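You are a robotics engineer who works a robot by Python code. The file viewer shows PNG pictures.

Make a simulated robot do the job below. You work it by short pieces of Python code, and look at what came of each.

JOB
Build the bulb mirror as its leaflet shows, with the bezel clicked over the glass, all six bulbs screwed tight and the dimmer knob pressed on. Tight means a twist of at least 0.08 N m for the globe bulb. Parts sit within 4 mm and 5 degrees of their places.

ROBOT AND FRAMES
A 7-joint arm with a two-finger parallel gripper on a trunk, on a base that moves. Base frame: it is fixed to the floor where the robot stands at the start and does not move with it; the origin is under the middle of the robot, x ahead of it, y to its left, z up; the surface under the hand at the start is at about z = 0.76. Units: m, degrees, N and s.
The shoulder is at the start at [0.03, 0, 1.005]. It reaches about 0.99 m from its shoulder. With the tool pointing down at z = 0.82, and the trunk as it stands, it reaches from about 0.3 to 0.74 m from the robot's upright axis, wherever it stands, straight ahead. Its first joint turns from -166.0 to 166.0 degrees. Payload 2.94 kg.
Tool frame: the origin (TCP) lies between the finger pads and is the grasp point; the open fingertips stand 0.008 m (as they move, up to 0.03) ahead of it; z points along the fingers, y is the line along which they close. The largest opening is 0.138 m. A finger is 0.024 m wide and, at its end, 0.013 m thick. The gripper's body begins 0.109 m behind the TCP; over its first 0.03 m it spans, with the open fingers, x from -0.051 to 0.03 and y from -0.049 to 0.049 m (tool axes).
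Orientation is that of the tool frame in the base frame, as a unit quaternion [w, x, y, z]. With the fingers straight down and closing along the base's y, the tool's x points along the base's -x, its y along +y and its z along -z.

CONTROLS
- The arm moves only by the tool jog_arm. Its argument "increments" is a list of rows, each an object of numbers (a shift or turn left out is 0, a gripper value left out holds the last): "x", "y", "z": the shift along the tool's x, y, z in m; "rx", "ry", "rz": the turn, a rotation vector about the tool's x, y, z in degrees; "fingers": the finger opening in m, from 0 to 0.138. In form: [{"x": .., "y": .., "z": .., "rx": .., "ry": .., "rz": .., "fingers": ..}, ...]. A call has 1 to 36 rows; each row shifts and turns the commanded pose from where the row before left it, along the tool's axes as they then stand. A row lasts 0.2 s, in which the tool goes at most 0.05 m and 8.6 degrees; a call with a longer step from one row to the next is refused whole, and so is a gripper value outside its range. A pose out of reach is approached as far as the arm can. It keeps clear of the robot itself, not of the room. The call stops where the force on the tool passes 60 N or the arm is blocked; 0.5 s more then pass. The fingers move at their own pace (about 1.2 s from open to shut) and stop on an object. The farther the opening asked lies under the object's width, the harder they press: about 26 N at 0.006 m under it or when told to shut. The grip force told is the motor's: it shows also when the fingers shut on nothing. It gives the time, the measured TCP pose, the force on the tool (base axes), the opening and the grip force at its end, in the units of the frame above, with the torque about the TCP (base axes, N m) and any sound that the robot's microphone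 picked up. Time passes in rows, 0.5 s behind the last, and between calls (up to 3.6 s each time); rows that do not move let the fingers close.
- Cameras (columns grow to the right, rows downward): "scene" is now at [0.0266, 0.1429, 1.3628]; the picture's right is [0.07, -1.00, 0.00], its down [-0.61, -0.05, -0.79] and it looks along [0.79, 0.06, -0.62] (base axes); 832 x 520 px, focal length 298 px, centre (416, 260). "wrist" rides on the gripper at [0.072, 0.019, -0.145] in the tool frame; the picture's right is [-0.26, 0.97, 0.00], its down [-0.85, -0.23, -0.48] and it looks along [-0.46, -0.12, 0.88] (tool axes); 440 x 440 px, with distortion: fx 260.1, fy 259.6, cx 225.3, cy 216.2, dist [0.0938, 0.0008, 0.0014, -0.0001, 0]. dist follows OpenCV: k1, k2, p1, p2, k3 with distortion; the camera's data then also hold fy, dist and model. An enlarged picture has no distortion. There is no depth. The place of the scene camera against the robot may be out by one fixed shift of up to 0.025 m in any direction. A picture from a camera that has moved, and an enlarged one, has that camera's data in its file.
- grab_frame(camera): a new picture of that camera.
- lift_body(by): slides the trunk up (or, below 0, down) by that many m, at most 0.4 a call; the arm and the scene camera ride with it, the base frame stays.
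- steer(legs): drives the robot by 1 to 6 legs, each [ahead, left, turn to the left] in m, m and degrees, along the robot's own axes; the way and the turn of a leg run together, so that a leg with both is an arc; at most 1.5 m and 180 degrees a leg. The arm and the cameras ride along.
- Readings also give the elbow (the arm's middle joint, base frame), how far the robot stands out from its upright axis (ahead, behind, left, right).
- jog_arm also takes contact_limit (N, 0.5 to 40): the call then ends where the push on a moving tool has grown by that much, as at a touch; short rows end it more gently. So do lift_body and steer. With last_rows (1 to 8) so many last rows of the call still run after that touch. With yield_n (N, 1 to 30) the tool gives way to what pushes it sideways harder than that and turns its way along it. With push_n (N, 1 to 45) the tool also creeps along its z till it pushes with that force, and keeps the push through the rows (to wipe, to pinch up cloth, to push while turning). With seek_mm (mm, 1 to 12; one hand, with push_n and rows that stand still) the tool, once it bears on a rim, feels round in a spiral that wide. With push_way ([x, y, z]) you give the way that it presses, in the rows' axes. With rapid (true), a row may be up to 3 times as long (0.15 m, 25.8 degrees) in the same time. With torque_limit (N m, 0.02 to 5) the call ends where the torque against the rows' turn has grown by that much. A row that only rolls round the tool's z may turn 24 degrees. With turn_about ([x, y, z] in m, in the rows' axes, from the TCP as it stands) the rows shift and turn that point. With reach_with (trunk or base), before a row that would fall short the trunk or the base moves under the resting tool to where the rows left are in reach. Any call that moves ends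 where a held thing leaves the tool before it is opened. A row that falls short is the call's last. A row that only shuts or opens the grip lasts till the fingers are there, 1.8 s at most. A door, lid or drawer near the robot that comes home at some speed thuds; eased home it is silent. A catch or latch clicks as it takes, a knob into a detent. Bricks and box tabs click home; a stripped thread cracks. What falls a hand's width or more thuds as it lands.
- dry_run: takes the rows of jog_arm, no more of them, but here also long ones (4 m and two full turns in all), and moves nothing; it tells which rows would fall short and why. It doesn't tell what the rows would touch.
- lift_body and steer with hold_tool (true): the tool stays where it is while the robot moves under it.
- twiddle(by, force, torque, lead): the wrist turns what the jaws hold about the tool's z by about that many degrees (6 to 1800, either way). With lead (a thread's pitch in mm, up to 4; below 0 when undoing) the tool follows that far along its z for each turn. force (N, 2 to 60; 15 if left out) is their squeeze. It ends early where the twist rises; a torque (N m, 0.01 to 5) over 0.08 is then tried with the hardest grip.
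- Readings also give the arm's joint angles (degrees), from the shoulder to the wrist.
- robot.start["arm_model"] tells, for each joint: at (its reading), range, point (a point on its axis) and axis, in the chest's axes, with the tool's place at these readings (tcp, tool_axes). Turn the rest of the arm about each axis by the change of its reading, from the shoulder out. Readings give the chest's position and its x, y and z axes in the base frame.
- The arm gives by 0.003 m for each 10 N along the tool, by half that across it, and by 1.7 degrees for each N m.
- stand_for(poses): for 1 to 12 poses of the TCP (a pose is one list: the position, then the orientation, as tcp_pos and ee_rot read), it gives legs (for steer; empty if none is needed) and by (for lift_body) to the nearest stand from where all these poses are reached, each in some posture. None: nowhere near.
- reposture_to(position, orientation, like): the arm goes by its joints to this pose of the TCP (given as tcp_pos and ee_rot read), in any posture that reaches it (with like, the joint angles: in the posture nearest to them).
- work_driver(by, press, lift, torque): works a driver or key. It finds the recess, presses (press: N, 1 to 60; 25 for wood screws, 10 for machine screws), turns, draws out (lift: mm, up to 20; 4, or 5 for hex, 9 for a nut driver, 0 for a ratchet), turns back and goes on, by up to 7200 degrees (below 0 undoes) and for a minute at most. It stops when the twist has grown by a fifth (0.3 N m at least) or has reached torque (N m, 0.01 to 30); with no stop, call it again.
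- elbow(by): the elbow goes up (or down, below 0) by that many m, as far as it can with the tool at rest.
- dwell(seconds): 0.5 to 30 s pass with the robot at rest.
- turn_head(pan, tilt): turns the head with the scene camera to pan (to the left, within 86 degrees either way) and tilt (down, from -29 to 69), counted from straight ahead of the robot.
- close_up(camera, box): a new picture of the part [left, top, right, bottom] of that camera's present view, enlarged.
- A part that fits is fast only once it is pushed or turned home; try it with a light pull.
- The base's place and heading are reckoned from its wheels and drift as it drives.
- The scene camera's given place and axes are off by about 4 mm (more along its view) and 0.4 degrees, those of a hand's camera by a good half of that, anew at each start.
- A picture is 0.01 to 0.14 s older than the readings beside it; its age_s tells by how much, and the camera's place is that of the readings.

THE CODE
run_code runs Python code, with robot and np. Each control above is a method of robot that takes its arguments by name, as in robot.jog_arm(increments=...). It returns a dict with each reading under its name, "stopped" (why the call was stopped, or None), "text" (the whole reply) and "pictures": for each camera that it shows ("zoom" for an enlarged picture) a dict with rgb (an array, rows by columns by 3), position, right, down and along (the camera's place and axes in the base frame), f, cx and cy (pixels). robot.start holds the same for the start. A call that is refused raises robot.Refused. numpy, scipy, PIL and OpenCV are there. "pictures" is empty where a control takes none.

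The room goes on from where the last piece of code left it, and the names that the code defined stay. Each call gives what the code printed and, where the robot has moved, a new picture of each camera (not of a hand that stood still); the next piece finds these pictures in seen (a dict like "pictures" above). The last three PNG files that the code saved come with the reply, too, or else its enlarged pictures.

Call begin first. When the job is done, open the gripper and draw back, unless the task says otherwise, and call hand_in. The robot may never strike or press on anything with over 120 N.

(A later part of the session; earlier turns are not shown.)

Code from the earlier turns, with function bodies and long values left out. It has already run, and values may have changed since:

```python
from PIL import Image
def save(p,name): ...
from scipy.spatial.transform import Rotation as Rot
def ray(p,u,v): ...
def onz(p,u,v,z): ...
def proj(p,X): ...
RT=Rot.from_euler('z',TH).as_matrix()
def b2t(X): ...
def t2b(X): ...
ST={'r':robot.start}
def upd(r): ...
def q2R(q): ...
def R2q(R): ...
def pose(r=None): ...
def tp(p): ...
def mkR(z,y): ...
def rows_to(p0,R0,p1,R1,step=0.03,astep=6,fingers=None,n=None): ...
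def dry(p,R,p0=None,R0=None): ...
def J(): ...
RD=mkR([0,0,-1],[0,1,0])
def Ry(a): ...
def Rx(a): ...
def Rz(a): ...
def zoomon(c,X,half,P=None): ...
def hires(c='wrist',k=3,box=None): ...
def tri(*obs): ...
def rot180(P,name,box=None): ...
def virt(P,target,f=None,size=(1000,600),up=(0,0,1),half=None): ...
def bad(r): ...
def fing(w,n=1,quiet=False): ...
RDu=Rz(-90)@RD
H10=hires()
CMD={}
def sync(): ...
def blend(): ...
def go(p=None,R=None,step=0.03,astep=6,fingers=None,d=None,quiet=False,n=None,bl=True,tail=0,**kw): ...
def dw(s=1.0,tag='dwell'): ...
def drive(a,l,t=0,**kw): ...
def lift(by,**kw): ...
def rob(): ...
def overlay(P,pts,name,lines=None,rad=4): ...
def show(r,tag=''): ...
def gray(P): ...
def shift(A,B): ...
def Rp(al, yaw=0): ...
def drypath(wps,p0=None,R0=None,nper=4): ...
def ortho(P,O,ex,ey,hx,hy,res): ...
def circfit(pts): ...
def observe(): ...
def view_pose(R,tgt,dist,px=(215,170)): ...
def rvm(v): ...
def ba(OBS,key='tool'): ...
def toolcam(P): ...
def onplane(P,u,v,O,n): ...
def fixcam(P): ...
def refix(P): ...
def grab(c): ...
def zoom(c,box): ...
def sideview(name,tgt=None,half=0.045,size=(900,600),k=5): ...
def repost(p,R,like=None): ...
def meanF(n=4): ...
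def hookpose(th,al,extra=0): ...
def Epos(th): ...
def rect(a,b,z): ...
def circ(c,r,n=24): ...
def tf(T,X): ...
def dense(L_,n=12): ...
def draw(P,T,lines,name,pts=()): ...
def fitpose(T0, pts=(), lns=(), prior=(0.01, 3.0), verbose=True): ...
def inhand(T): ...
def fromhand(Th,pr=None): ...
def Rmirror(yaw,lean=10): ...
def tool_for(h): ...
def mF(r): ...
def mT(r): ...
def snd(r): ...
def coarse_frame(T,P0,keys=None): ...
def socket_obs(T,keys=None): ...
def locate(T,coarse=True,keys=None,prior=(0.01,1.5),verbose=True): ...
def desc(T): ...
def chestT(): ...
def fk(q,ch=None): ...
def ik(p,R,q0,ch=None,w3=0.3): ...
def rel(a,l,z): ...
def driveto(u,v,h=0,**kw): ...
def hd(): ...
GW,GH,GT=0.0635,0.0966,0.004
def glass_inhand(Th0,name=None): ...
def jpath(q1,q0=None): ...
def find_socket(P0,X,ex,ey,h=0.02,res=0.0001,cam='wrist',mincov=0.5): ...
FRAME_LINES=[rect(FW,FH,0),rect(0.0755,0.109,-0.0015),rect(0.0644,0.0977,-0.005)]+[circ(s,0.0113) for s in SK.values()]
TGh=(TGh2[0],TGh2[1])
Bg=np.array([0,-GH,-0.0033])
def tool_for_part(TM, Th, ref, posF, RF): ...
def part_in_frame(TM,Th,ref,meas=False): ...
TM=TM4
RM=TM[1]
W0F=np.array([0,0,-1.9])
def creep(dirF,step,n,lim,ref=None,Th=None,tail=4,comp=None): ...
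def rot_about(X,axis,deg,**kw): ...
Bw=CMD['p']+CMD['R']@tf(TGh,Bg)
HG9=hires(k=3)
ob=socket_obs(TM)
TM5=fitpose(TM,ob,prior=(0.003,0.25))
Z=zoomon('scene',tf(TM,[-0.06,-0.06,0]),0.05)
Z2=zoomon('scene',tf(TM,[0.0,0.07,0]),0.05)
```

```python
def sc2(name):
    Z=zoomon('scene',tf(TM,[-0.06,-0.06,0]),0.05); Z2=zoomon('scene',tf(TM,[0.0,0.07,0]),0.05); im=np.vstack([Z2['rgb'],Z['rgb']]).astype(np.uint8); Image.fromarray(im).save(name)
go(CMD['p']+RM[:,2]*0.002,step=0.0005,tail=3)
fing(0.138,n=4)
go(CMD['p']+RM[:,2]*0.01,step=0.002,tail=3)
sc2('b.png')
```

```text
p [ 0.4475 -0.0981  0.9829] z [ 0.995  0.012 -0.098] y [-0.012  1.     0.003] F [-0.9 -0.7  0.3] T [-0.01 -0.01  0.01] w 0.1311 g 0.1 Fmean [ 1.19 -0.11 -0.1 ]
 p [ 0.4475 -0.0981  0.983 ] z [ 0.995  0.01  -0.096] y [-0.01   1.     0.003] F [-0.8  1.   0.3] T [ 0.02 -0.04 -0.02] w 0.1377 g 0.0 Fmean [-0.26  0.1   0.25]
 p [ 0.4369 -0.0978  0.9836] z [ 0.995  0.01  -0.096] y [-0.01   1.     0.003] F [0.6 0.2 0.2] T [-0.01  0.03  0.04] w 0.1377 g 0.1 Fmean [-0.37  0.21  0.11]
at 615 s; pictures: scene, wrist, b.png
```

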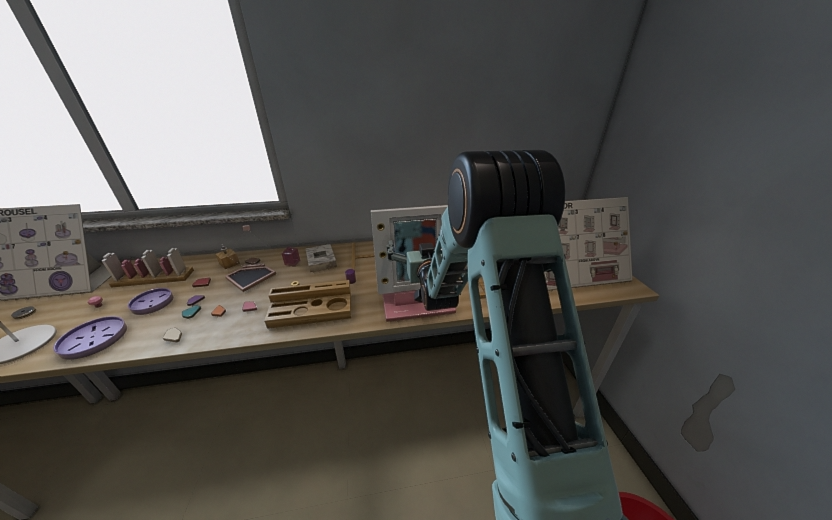

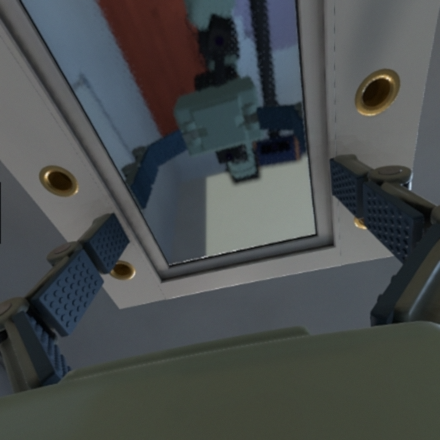

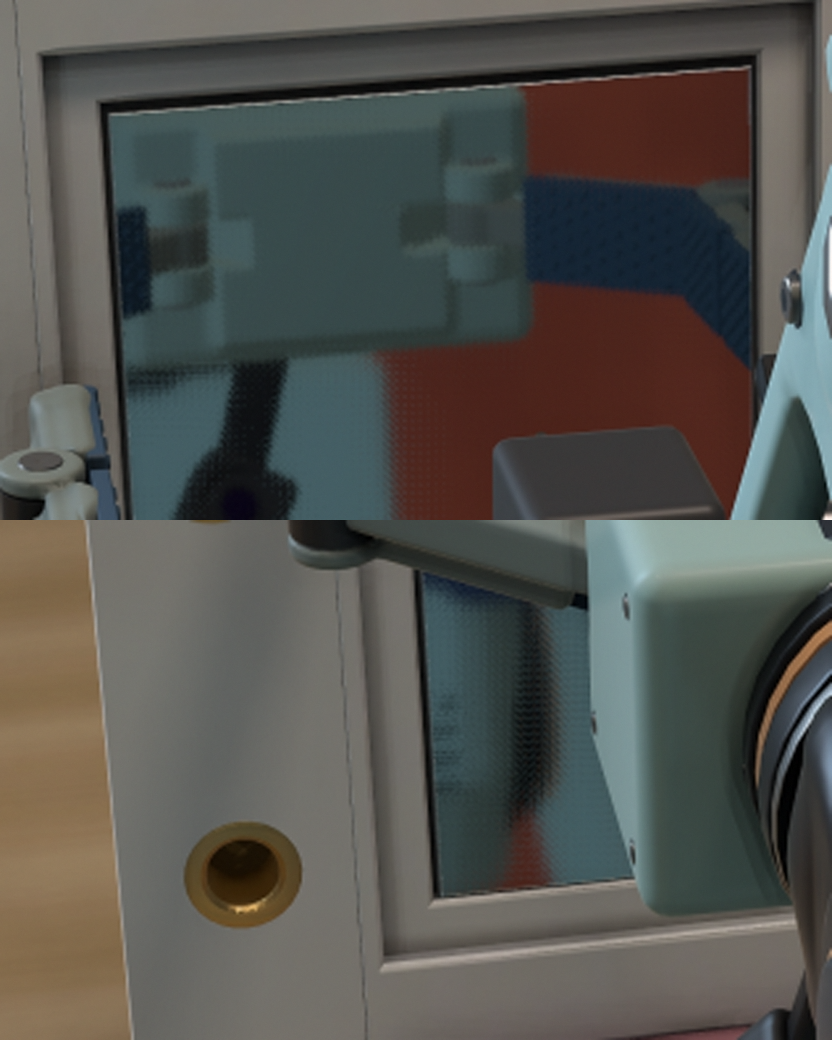

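```python
go(CMD['p']+RM[:,2]*0.05-RM[:,1]*0.025,Rz(0.3)@Ry(-76)@Rz(10)@RD,step=0.01,astep=3,tail=3)
TM,ob=locate(TM,False,prior=(0.005,0.6)); desc(TM); RM=TM[1]
HG10=hires(k=3)
draw(HG10,TM,[rect(GW,GH,-0.0045)],'a.png',pts=[HG10['position']-RM[:,2]*0.4]); J()
```

```text
p [ 0.3843 -0.0962  0.9687] z [ 0.97   0.001 -0.245] y [-0.045  0.984 -0.172] F [ 0.3  1.  -0.4] T [ 0.01 -0.01  0.01] w 0.1377 g 0.0 Fmean [-0.29 -0.1  -0.04]
6 sockets
fit: rms 0.76 shift mm [ 0.1 -0.9  0.8] +- [0.1 0.1 0.1] rot [-0.05 -0.3   0.46] +- [0.03 0.1  0.12]
origin [ 0.457  -0.0986  0.946 ] yaw 0.83 lean 9.96 roll -0.11
joints [-0.8, 30.9, -2.4, 120.2, -1.6, -47.0, -8.1] robot [-0.1968, -0.2716, 38.1] trunk [-0.252, 0.201] elbow [-0.0802 -0.0908  1.321 ]
at 617 s; pictures: scene, wrist, a.png
```

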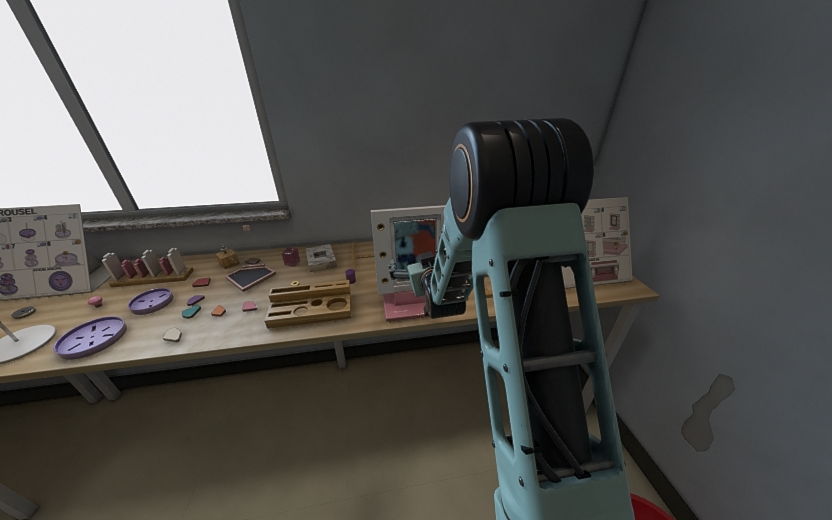

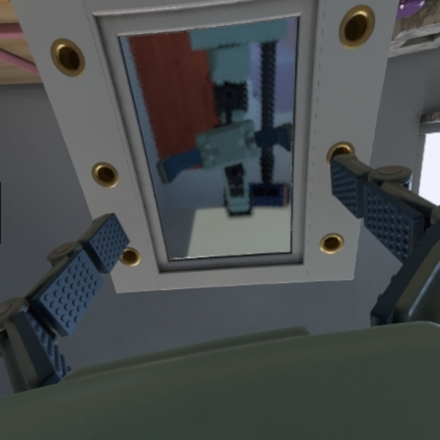

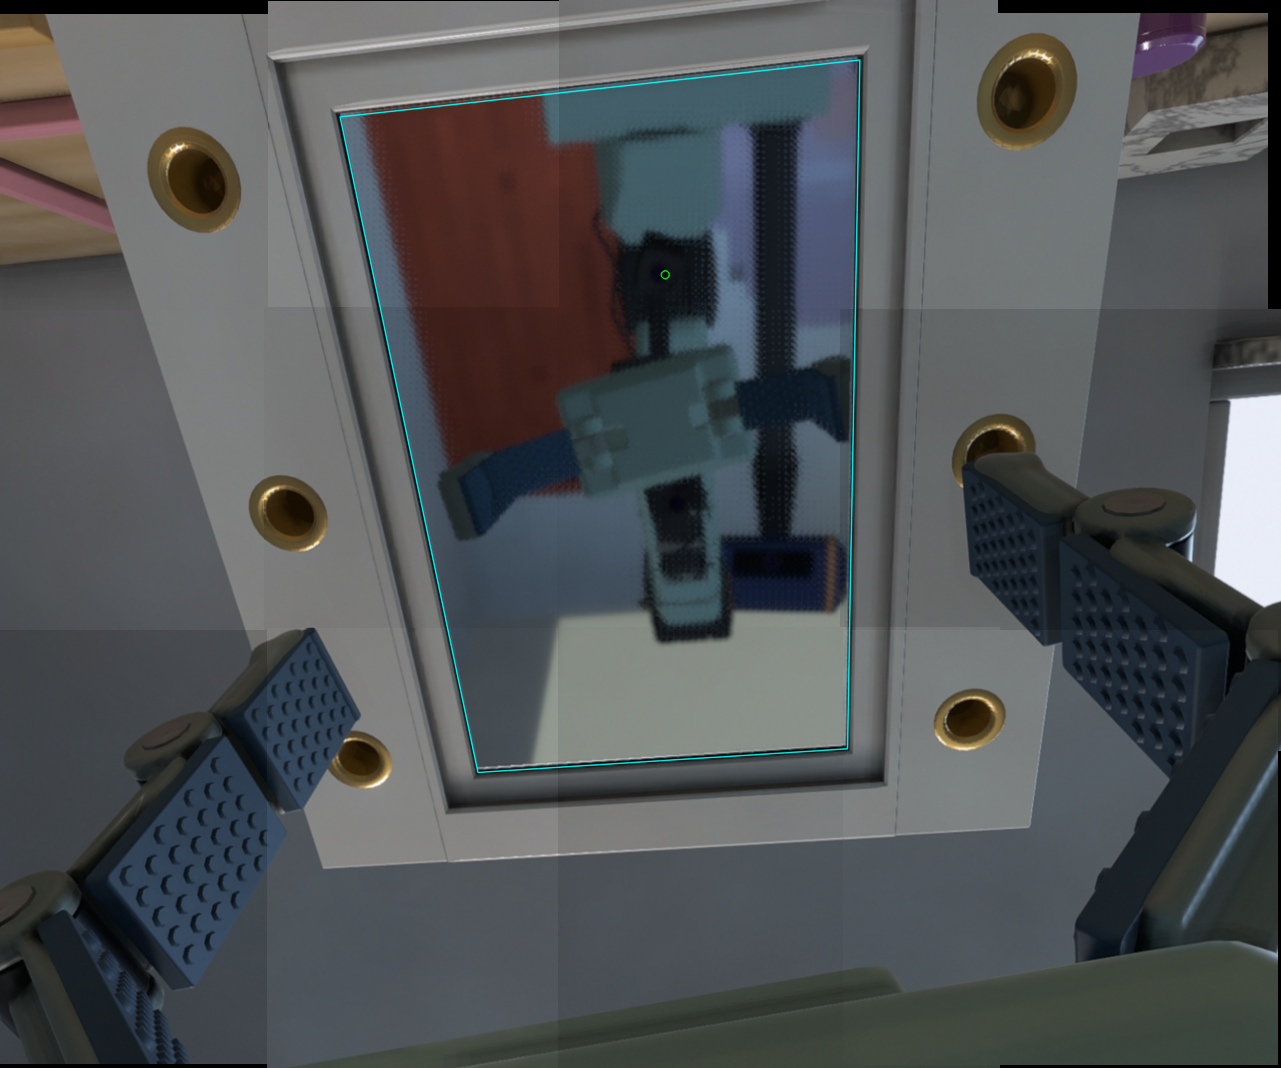

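```python
def jmove(p,R,q0,show_path=False,maxu=0.39):
    q,e=ik(np.array(p),R,np.array(q0,float),w3=1); assert e<1,(q,e)
    qa=np.array(ST['r']['joint angles']); P_=[fk(qa+s*(q-qa))[0] for s in np.linspace(0,1,9)]
    if show_path: jpath(q)
    assert max(x[0] for x in P_)<maxu,P_
    r=upd(robot.reposture_to(position=[float(x) for x in t2b(p)],orientation=R2q(RT@R),like=[float(x) for x in q]))
    CMD['p'],CMD['R'],CMD['n']=np.array(p,float),R,2; blend()
    print('jmove',ST['r']['joint angles'],r['stopped'] or '',snd(r) or ''); return r
def rollR(a): return Rot.from_euler('z',a,degrees=True).as_matrix()
go(rel(0.66,0,1.0),Rz(hd())@Ry(-68)@RD,step=0.02,quiet=True); J()
jmove(rel(0.58,0,1.0),Rz(hd())@Ry(-25)@RD,[0,12,0,108,0,35,0],True)
go(rel(0.46,0,1.0),Rz(hd())@RD,quiet=True,fingers=0.04); J()
driveto(-0.18,-0.24); 
go([0.30,-0.34,1.0],Rz(-45)@RD,quiet=True); J()
driveto(-0.04,-0.24)
go([0.56,-0.36,0.93],RDu,quiet=True); go([0.64,-0.37,0.88],RDu,tail=2); J()
HB1=hires(k=3); save(HB1,'a.png')
```

```text
joints [0.4, 18.2, 0.4, 125.7, 0.4, -31.9, -0.6] robot [-0.1968, -0.2716, 38.1] trunk [-0.252, 0.201] elbow [-0.1487 -0.0948  1.3622]
0.0 [ 0.337 -0.087  0.998] z [ 0.93  0.01 -0.37] x [-0.37 -0.01 -0.93] elbow [-0.15 -0.09  1.36]
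0.17 [ 0.337 -0.087  0.989] z [ 0.87  0.01 -0.49] x [-0.49 -0.01 -0.87] elbow [-0.15 -0.09  1.37]
0.33 [ 0.331 -0.088  0.983] z [ 0.81  0.01 -0.59] x [-0.59 -0.01 -0.81] elbow [-0.16 -0.09  1.37]
0.5 [ 0.319 -0.088  0.981] z [ 0.73  0.01 -0.69] x [-0.69 -0.01 -0.73] elbow [-0.17 -0.09  1.37]
0.67 [ 0.304 -0.089  0.983] z [ 0.63  0.01 -0.77] x [-0.77 -0.01 -0.63] elbow [-0.17 -0.09  1.37]
0.83 [ 0.283 -0.089  0.989] z [ 0.53  0.01 -0.85] x [-0.85 -0.01 -0.53] elbow [-0.18 -0.09  1.37]
1.0 [ 0.258 -0.09   1.   ] z [ 0.42  0.   -0.91] x [-0.91 -0.01 -0.42] elbow [-0.18 -0.09  1.38]
jmove [0.5, 12.2, 0.3, 105.1, -0.1, 37.6, 0.0]  
joints [0.5, 10.0, 0.2, 103.4, 0.0, 66.5, -0.2] robot [-0.1968, -0.2716, 38.1] trunk [-0.252, 0.201] elbow [-0.1944 -0.0933  1.3802]
robot at (array([-0.1836, -0.2337]), np.float64(1.0))
joints [6.1, 15.8, -9.7, 96.0, 3.0, 68.8, 29.1] robot [-0.0025, -0.2973, 38.6] trunk [-0.252, 0.201] elbow [-0.024  -0.252   1.3696]
robot at (array([-0.0469, -0.2433]), np.float64(1.0))
 p [ 0.6386 -0.3708  0.8782] z [ 0.  0. -1.] y [1.    0.003 0.   ] F [0.3 0.5 0.5] T [ 0.03 -0.01  0.01] w 0.04 g 0.0 Fmean [ 0.1  -0.15  0.16]
joints [6.4, 57.5, -15.0, 46.8, 12.9, 76.9, 73.2] robot [0.1118, -0.221, 38.6] trunk [-0.252, 0.201] elbow [ 0.306  -0.2813  1.1983]
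at 631 s; pictures: scene, wrist, a.png
```

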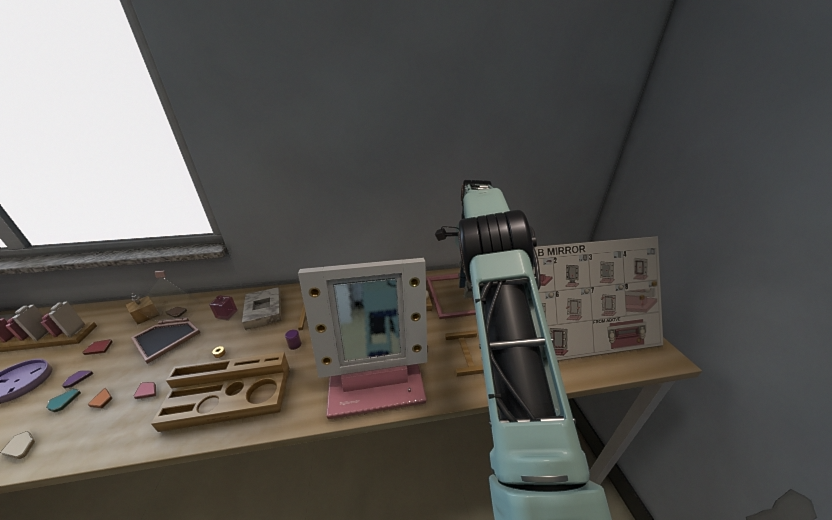

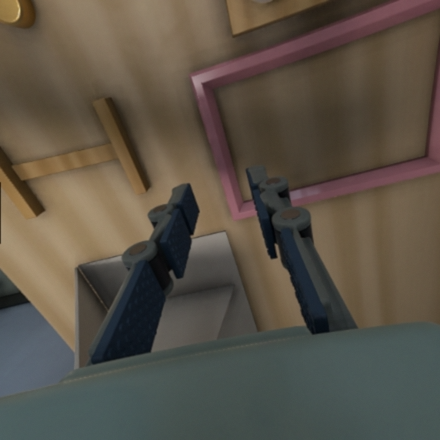

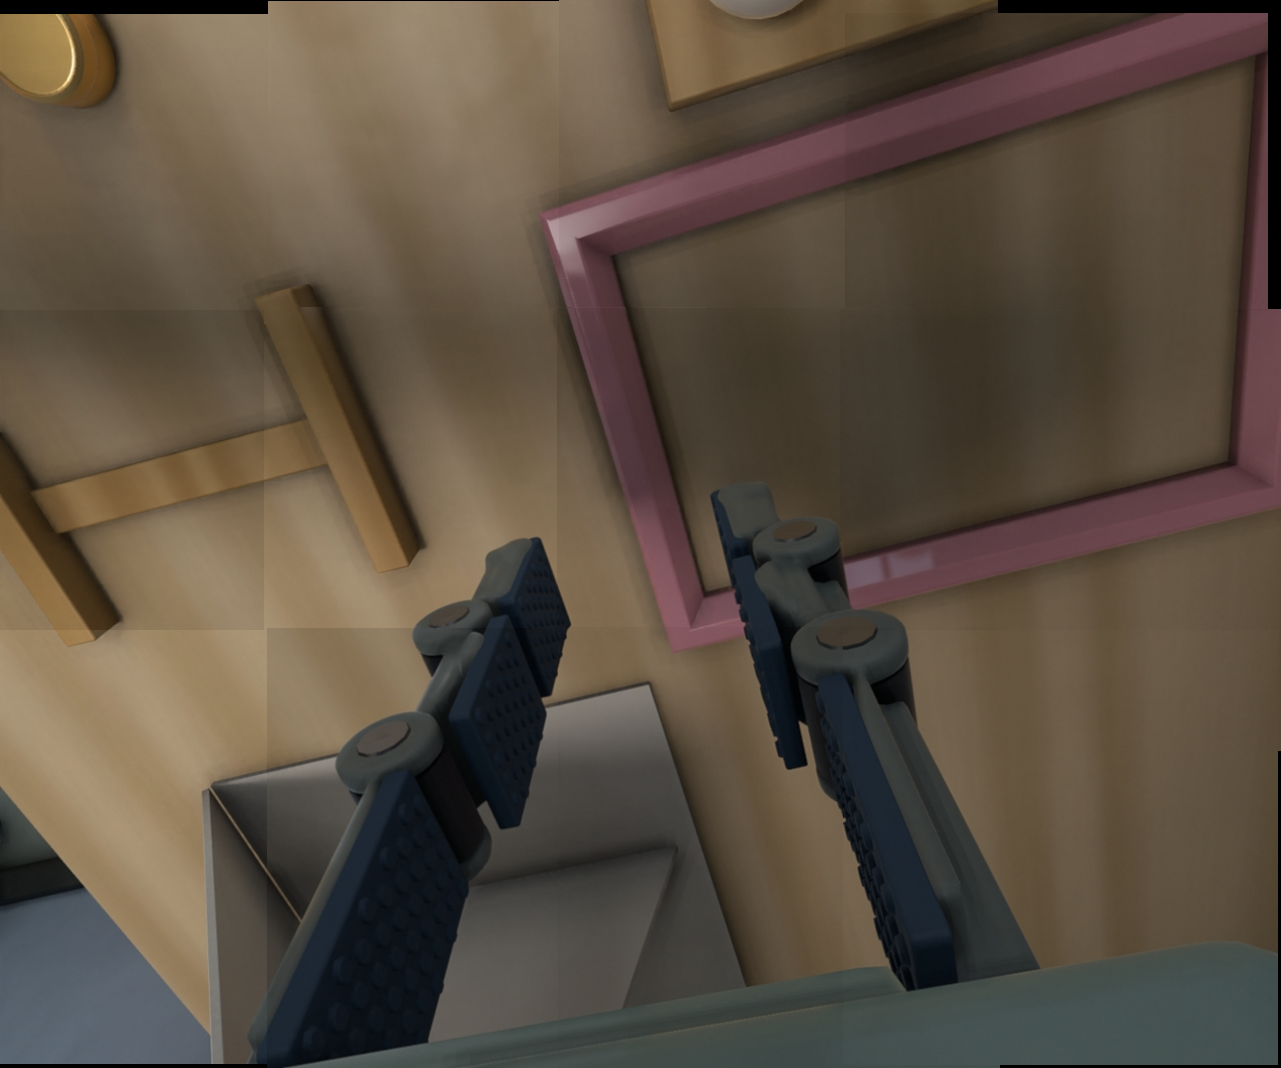

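```python
F10=refix(H10)
for P,L_ in ((F10,dict(out=[(370,415),(1072,415),(977,796),(433,795)],top=[(400,445),(1040,447),(959,782),(452,779)],lip=[(438,459),(470,746),(937,748)],low=[(376,406),(1061,408)])),
             (HB1,dict(out=[(542,215),(673,651)],top=[(578,238),(689,626),(1276,486)],lip=[(614,255),(705,596),(1228,462),(1256,57)]))):
    for k,z in (('out',0.7725),('top',0.774),('lip',0.763),('low',0.76)):
        if k in L_: print(k,[onz(P,*uv,z)[:2].round(4).tolist() for uv in L_[k]])
```

```text
out [[0.431, -0.1827], [0.431, 0.0285], [0.5773, 0.0287], [0.5773, -0.1829]]
top [[0.4397, -0.1746], [0.4403, 0.0204], [0.5692, 0.0197], [0.5682, -0.1741]]
lip [[0.4472, -0.1665], [0.5608, -0.1686], [0.5614, 0.0134]]
low [[0.4311, -0.1847], [0.4317, 0.0309]]
out [[0.6321, -0.294], [0.6332, -0.4395]]
top [[0.6402, -0.3021], [0.6413, -0.4302], [0.8373, -0.4294]]
lip [[0.6482, -0.3093], [0.6489, -0.4254], [0.8287, -0.4222], [0.8275, -0.3079]]
at 631 s; pictures: none, as the robot has not moved
```

```python
BW,BH=0.0743,0.1073
BZ_LINES=[rect(0.0731,0.1057,0.0125),rect(0.0645,0.0977,0.014),rect(0.0573,0.0902,0.003),rect(BW,BH,0)]
TB=(np.array([0.7385,-0.3662,0.76]),Rz(0.45)@np.array([[0,-1,0],[1,0,0],[0,0,1.]]))
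gp=tf(TB,[0,0.0988,0]); Rgb=Rz(0.45)@RDu
go([gp[0],gp[1],0.82],Rgb,step=0.015,fingers=0.03,tail=3)
Z=hires(k=2); draw(Z,TB,BZ_LINES,'a.png')
go([gp[0],gp[1],0.797],Rgb,step=0.006,tail=1,quiet=True)
r=go(d=[0,0,-0.012],step=0.001,contact_limit=2.0)
Z=zoomon('wrist',gp,0.04); save(Z,'b.png')
```

```text
p [ 0.6393 -0.3686  0.8204] z [ 0.  0. -1.] y [1.    0.003 0.   ] F [-0.7 -0.4 -0.2] T [ 0.02 -0.   -0.03] w 0.0297 g 0.1 Fmean [-0.21 -0.49  0.01]
 p [ 0.6393 -0.3675  0.7895] z [ 0.  0. -1.] y [1.    0.003 0.   ] F [-0.5  0.4  0.1] T [-0.   -0.07  0.02] w 0.0297 g 0.0 stopped in row 11: the force on the tool changed by as much as was asked
at 636 s; pictures: scene, wrist, a.png, b.png
```

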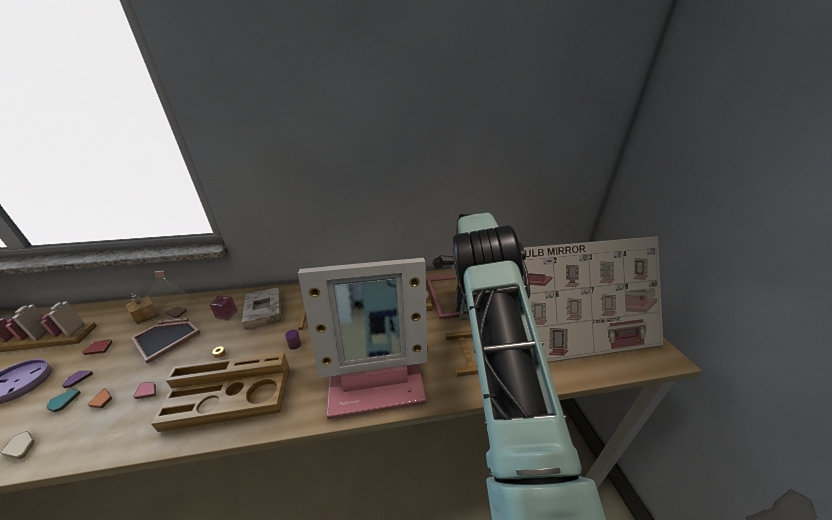

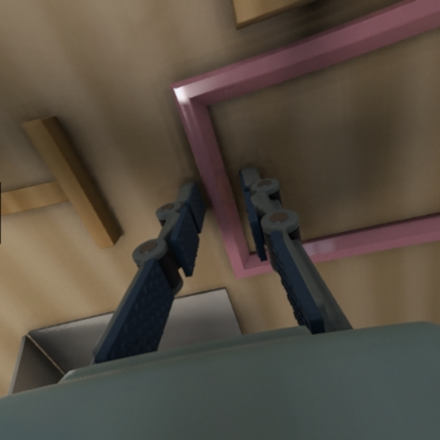

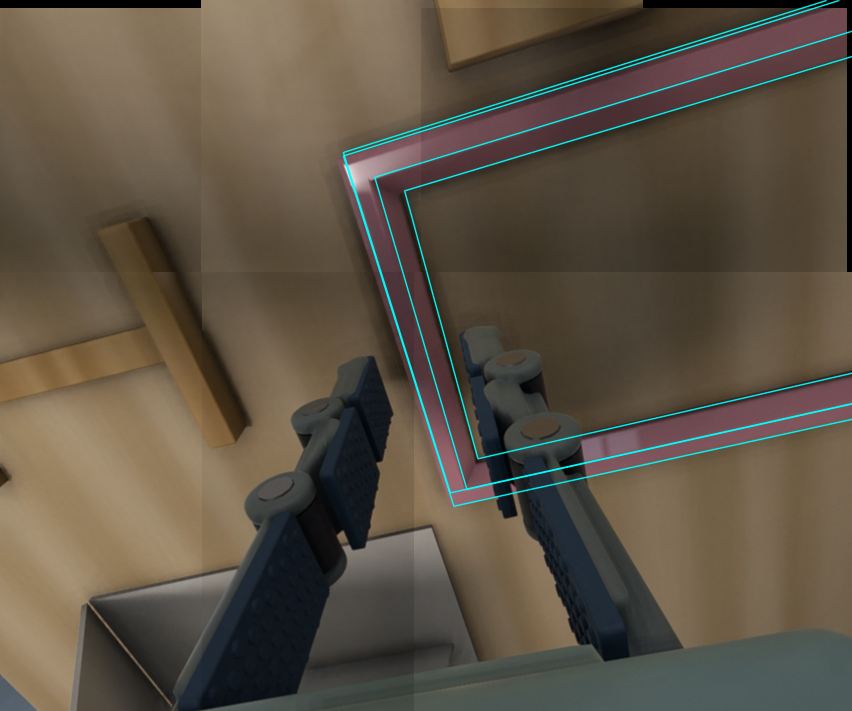

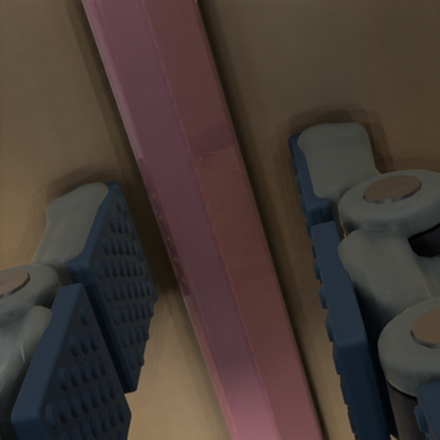

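```python
go(d=[0,0,0.0004],tail=1,bl=False,quiet=True)
for w in (0.019,0.013,0.009): r=fing(w)
TBh=inhand(TB); print(TBh)
go(d=[0,0,0.015],step=0.003,tail=3); dw(2)
HB2=toolcam(hires(k=3)); draw(HB2,TBh,BZ_LINES,'a.png')
```

```text
p [ 0.6393 -0.3675  0.7894] z [ 0.  0. -1.] y [1.    0.003 0.   ] F [-0.9  0.1  1. ] T [-0.02 -0.01 -0.03] w 0.0193 g 0.0 Fmean [ 0.28 -0.29  0.4 ]
 p [ 0.641  -0.3675  0.7909] z [-0.002 -0.001 -1.   ] y [ 1.     0.005 -0.002] F [ 1.1 -0.4 -0.1] T [-0.02 -0.01 -0.01] w 0.016 g 12.0 Fmean [ 0.28 -0.23 -0.02]
 p [ 0.641  -0.3675  0.7909] z [-0.002 -0.001 -1.   ] y [ 1.     0.005 -0.002] F [-0.8  1.1  0.4] T [-0.01  0.01  0.03] w 0.016 g 25.5 Fmean [ 0.36  0.27 -0.14]
(array([0.0009, 0.0992, 0.0299]), array([[ 1.    , -0.0045,  0.    ],
       [-0.0045, -1.    ,  0.    ],
       [ 0.    ,  0.    , -1.    ]]))
 p [ 0.6407 -0.3663  0.8036] z [-0.004  0.    -1.   ] y [ 1.     0.005 -0.004] F [-0.1  1.  -0.2] T [-0.04  0.06 -0.04] w 0.016 g 25.7 Fmean [ 0.18  0.18 -0.69]
dwell p [ 0.6407 -0.3663  0.8036] z [-0.004  0.    -1.   ] y [ 1.     0.005 -0.004] F [-0.2  0.  -1.3] T [0.01 0.06 0.  ] w 0.016 g 25.6 Fmean [ 0.06 -0.1  -0.62]
at 644 s; pictures: scene, wrist, a.png
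```

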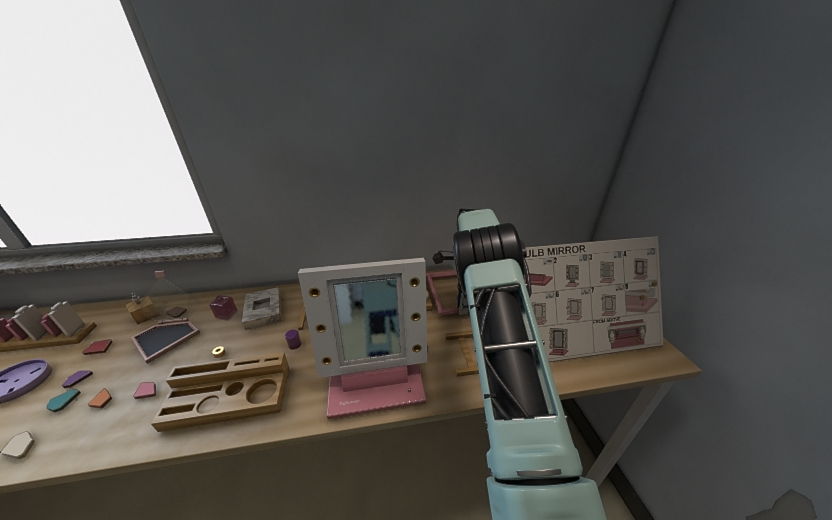

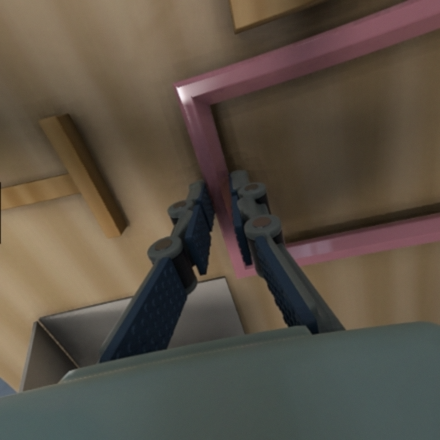

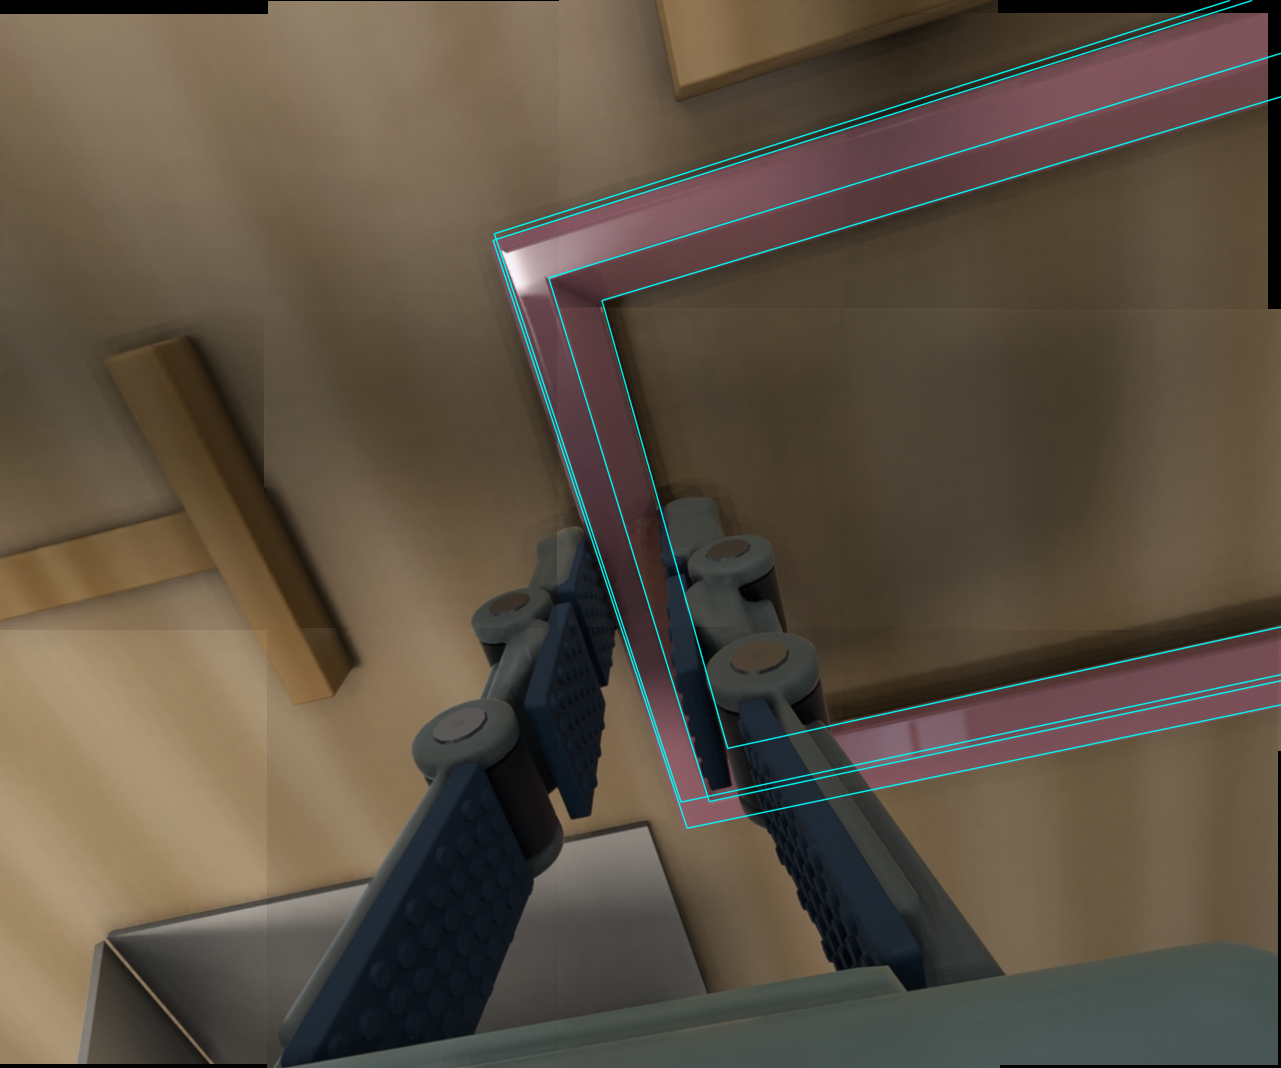

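```python
go([0.635,-0.362,0.90],step=0.015,quiet=True)
go([0.60,-0.352,1.0],RDu,step=0.015,quiet=True)
go([0.40,-0.345,1.02],RDu,step=0.015,quiet=True); J()
driveto(-0.40,-0.24)
go(rel(0.48,0,1.02),Rz(hd())@RDu,step=0.015,quiet=True)
go(rel(0.48,0,1.02),Rz(hd())@RD,astep=5,quiet=True)
go(rel(0.50,0,1.02),Rz(hd()+90)@RD,astep=5,quiet=True); J()
go(rel(0.60,0,1.04),Rz(hd())@Ry(-30)@Rz(90)@RD,step=0.015,astep=4,quiet=True); J()
jmove(rel(0.70,0,1.045),Rz(hd())@Ry(-72)@Rz(90)@RD,[0,18,0,120,0,-30,-90],True)
HB3=toolcam(hires(k=2)); draw(HB3,TBh,BZ_LINES,'a.png')
```

```text
joints [-1.7, 9.2, -19.2, 102.2, 3.2, 68.8, 72.3] robot [0.1118, -0.221, 38.6] trunk [-0.252, 0.201] elbow [ 0.0724 -0.2452  1.3826]
robot at (array([-0.3942, -0.2369]), np.float64(1.0))
joints [6.4, 15.1, 7.6, 93.8, -2.1, 71.3, -88.4] robot [-0.1683, -0.4286, 38.6] trunk [-0.252, 0.201] elbow [-0.2368 -0.2451  1.3717]
joints [7.0, 10.4, 7.7, 102.6, -2.2, 37.3, -88.5] robot [-0.1683, -0.4286, 38.6] trunk [-0.252, 0.201] elbow [-0.2648 -0.242   1.3794]
0.0 [ 0.205 -0.226  1.038] z [ 0.5   0.01 -0.87] x [ 0.02 -1.   -0.  ] elbow [-0.27 -0.24  1.38]
0.17 [ 0.233 -0.224  1.031] z [ 0.6   0.02 -0.8 ] x [ 0.02 -1.   -0.01] elbow [-0.26 -0.24  1.38]
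0.33 [ 0.257 -0.223  1.027] z [ 0.69  0.02 -0.72] x [ 0.02 -1.   -0.01] elbow [-0.25 -0.24  1.37]
0.5 [ 0.276 -0.222  1.027] z [ 0.78  0.03 -0.63] x [ 0.02 -1.   -0.01] elbow [-0.24 -0.24  1.37]
0.67 [ 0.291 -0.223  1.03 ] z [ 0.85  0.03 -0.53] x [ 0.02 -1.   -0.01] elbow [-0.23 -0.24  1.37]
0.83 [ 0.3   -0.223  1.036] z [ 0.91  0.02 -0.42] x [ 0.02 -1.   -0.01] elbow [-0.23 -0.24  1.37]
1.0 [ 0.305 -0.225  1.045] z [ 0.95  0.02 -0.31] x [ 0.02 -1.    0.  ] elbow [-0.22 -0.23  1.36]
jmove [0.4, 18.6, 0.1, 118.5, -0.7, -29.1, -89.4]
at 668 s; pictures: scene, wrist, a.png
```

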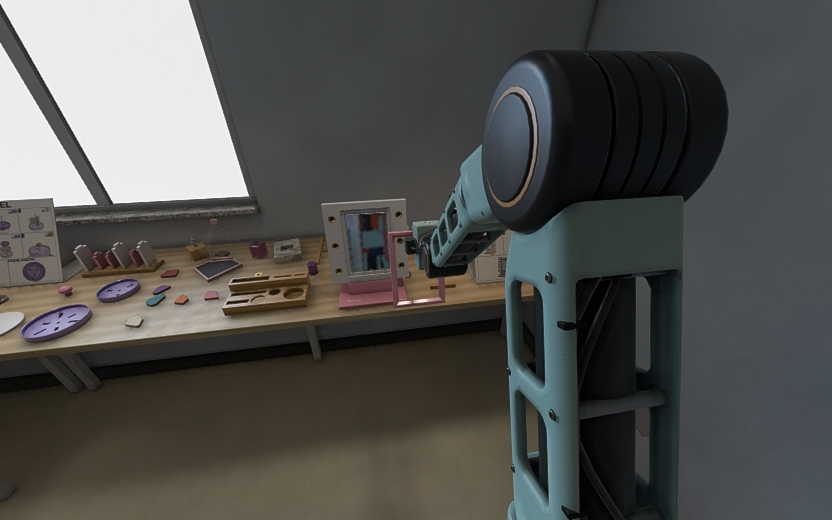

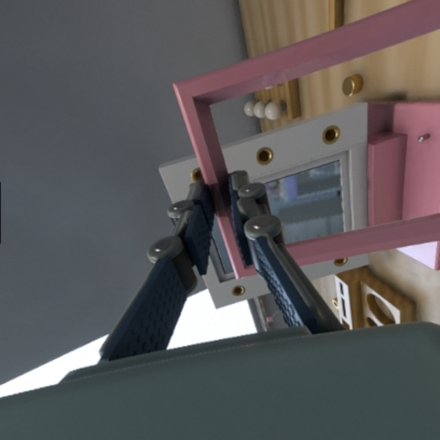

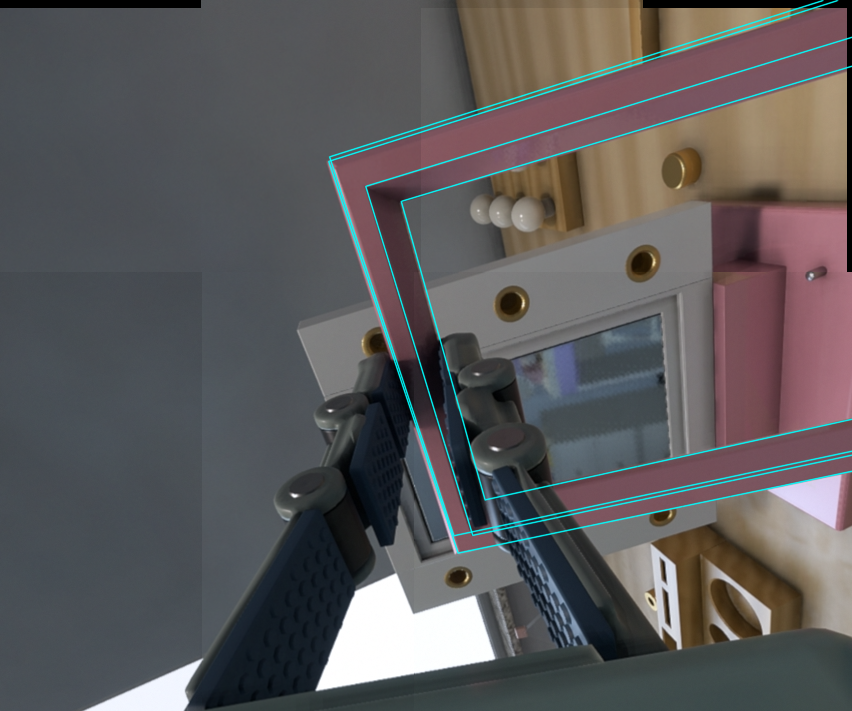

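```python
go(rel(0.67,0,1.05),Rz(hd())@Ry(-78)@Rz(90)@RD,step=0.015,quiet=True)
driveto(-0.32,-0.17)
upd(robot.turn_head(pan=-3,tilt=30))
go([0.36,-0.10,1.05],Ry(-80)@Rz(90)@RD,step=0.012,tail=3); J()
T1_,ob1=locate(TM,prior=(0.01,0.5)); desc(T1_)
HB4=hires(k=3); im=draw(HB4,T1_,FRAME_LINES,None); D=dict(toolcam(HB4)); D['rgb']=im; draw(D,TBh,BZ_LINES,'a.png')
Z=zoomon('scene',[0.42,-0.1,0.95],0.16); save(Z,'b.png')
```

```text
robot at (array([-0.3193, -0.1717]), np.float64(1.3999999999999986))
 p [ 0.3599 -0.1003  1.0492] z [ 0.985  0.003 -0.171] y [-0.171 -0.003 -0.985] F [-0.4  0.2 -1.3] T [-0.01 -0.02  0.02] w 0.016 g 25.6 Fmean [ 0.08  0.47 -0.62]
joints [-8.5, 19.7, 0.6, 124.1, 14.1, -44.5, -98.7] robot [-0.1481, -0.3303, 39.0] trunk [-0.252, 0.201] elbow [-0.1415 -0.1406  1.3593]
coarse [-0.005  0.     0.   ]
4 sockets
fit: rms 0.19 shift mm [ 2.3  1.5 -1.6] +- [0.3 0.1 0.1] rot [-0.16  0.09  0.02] +- [0.07 0.25 0.2 ]
origin [ 0.4592 -0.0921  0.9444] yaw 0.82 lean 10.05 roll 0.04
at 673 s; pictures: scene, wrist, a.png, b.png
```

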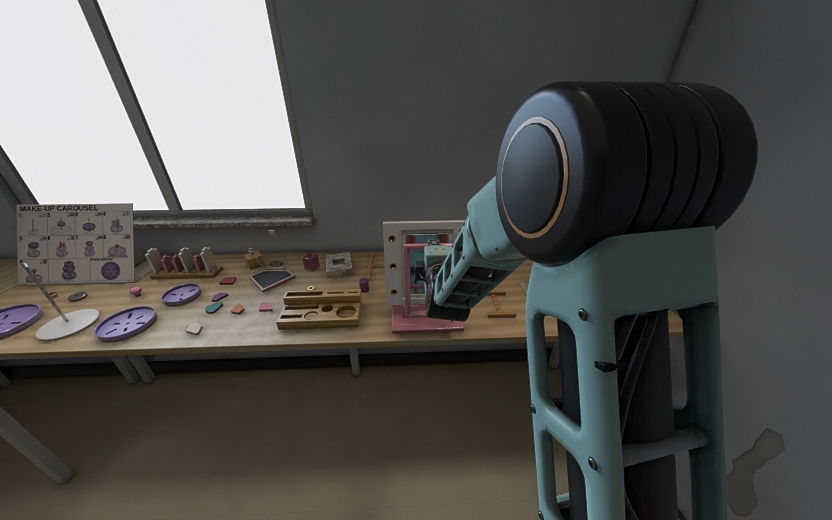

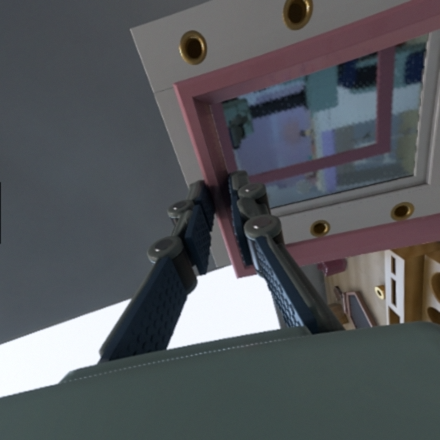

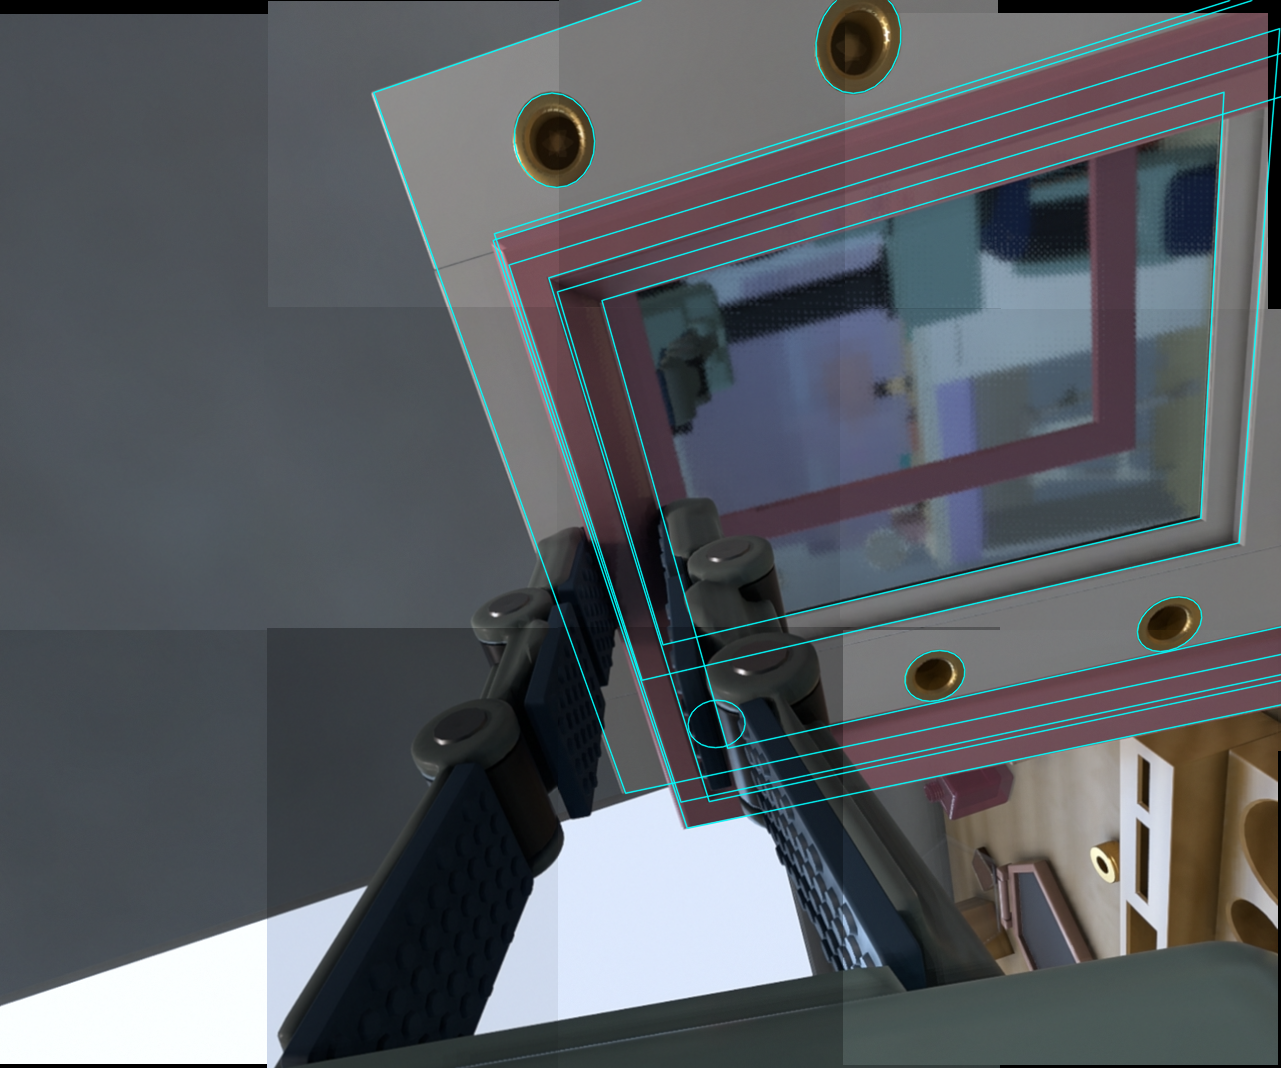

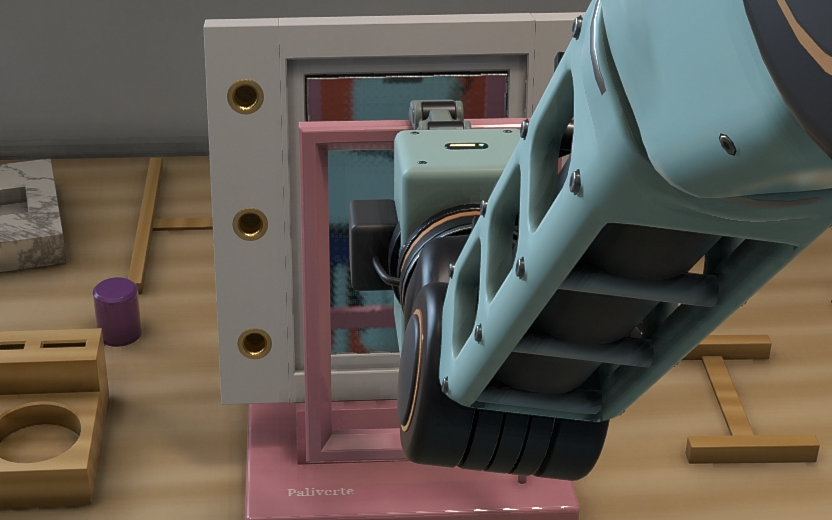

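```python
TM=T1_; RM=TM[1]
def mirrorcam(P,T,z=-0.0048):
    n=T[1][:,2]; O=tf(T,[0,0,z]); M=np.eye(3)-2*np.outer(n,n); Q=dict(P)
    Q.update(position=O+M@(P['position']-O),right=M@P['right'],down=M@P['down'],along=M@P['along']); return Q
TBw=fromhand(TBh,HB4['tool']); MC=mirrorcam(HB4,TM)
print(proj(MC,tf(TBw,[[-BW,-BH,0],[-0.0573,-0.0902,0]])))
TBw2=fitpose(TBw,[(MC,(1136,448),[-BW,-BH,0]),(MC,(1099,421),[-0.0573,-0.0902,0]),(HB4,(552,278),[0.0645,0.0977,0.014]),(HB4,(604,303),[0.0573,0.0902,0.003]),(HB4,(683,828),[-0.0731,0.1057,0.0125])],
  [(HB4,(1268,103),[0.0573,-1,0.003],[0.0573,1,0.003]),(HB4,(1280,628),[-0.0573,-1,0.003],[-0.0573,1,0.003]),(HB4,(1280,707),[-0.0731,-1,0.0125],[-0.0731,1,0.0125]),(HB4,(1268,0),[0.0731,-1,0.0125],[0.0731,1,0.0125])],prior=(0.002,0.7))
p,R=HB4['tool']; TBh2=(R.T@(TBw2[0]-p),R.T@TBw2[1]); print(TBh2, tf(TBh,[0,-BH,0]),tf(TBh2,[0,-BH,0]),tf(TBh2,[0,BH,0]))
```

```text
[[1133.8877  440.9277]
 [1093.4605  413.9029]]
fit: rms 3.71 shift mm [ 2.1  1.4 -0.1] +- [0.6 0.1 0.1] rot [ 0.54 -0.62  0.89] +- [0.06 0.11 0.48]
(array([-0.0004,  0.099 ,  0.032 ]), array([[ 0.9999,  0.0021,  0.0169],
       [ 0.002 , -0.9999,  0.011 ],
       [ 0.0169, -0.0109, -0.9998]])) [0.0014 0.2065 0.0299] [-0.0007  0.2063  0.0331] [-0.0002 -0.0083  0.0308]
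at 673 s; pictures: none, as the robot has not moved
```

```python
TBh=(TBh[0]+np.array([-0.0008,0,0.001]),TBh[1]@rvm(0.4*Rot.from_matrix(TBh[1].T@TBh2[1]).as_rotvec())); Bb=np.array([0,-BH,0])
p,R=tool_for_part(TM,TBh,Bb,[0,-0.1058,0.02],Rx(2.2)); go(p,R,step=0.008,astep=2,tail=2)
ob=socket_obs(TM); print(len(ob)); TM=fitpose(TM,ob,prior=(0.003,0.25)); desc(TM); RM=TM[1]
p,R=tool_for_part(TM,TBh,Bb,[0,-0.1058,0.003],Rx(2.2)); go(p,R,step=0.004,tail=3)
ob=socket_obs(TM); print(len(ob)); TM5=fitpose(TM,ob,prior=(0.003,0.25)); desc(TM5); print(part_in_frame(TM5,TBh,Bb),part_in_frame(TM5,TBh,[0,BH,0]))
HB5=hires(k=3); save(HB5,'a.png')
def sc3(name):
    Z=zoomon('scene',tf(TM,[-0.06,-0.09,0]),0.04); Z2=zoomon('scene',tf(TM,[-0.02,0.10,0]),0.05); Image.fromarray(np.vstack([Z2['rgb'],Z['rgb']]).astype(np.uint8)).save(name)
sc3('b.png')
```

```text
p [ 0.4188 -0.0942  1.0528] z [ 0.99   0.004 -0.139] y [-0.139 -0.003 -0.99 ] F [ 0.1  0.7 -1. ] T [ 0.02  0.04 -0.02] w 0.016 g 26.2 Fmean [ 0.35 -0.23 -0.57]
2
fit: rms 0.02 shift mm [-0.7  0.8  0.6] +- [0.4 0.2 0.1] rot [0.04 0.   0.  ] +- [0.06 0.25 0.25]
origin [ 0.4585 -0.0913  0.9449] yaw 0.83 lean 10.05 roll 0.0
 p [ 0.4351 -0.0926  1.049 ] z [ 0.99   0.004 -0.139] y [-0.139 -0.003 -0.99 ] F [ 0.6  0.2 -0.7] T [-0.    0.03  0.03] w 0.016 g 26.0 Fmean [ 0.05 -0.16 -0.86]
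2
fit: rms 0.01 shift mm [-0.5 -0.2 -0.7] +- [0.4 0.2 0.1] rot [ 0.02 -0.    0.  ] +- [0.06 0.25 0.24]
origin [ 0.458  -0.0915  0.9442] yaw 0.83 lean 10.05 roll -0.02
[ 0.0003 -0.1053  0.0025] [0.0001 0.1091 0.0109]
at 677 s; pictures: scene, wrist, a.png, b.png
```

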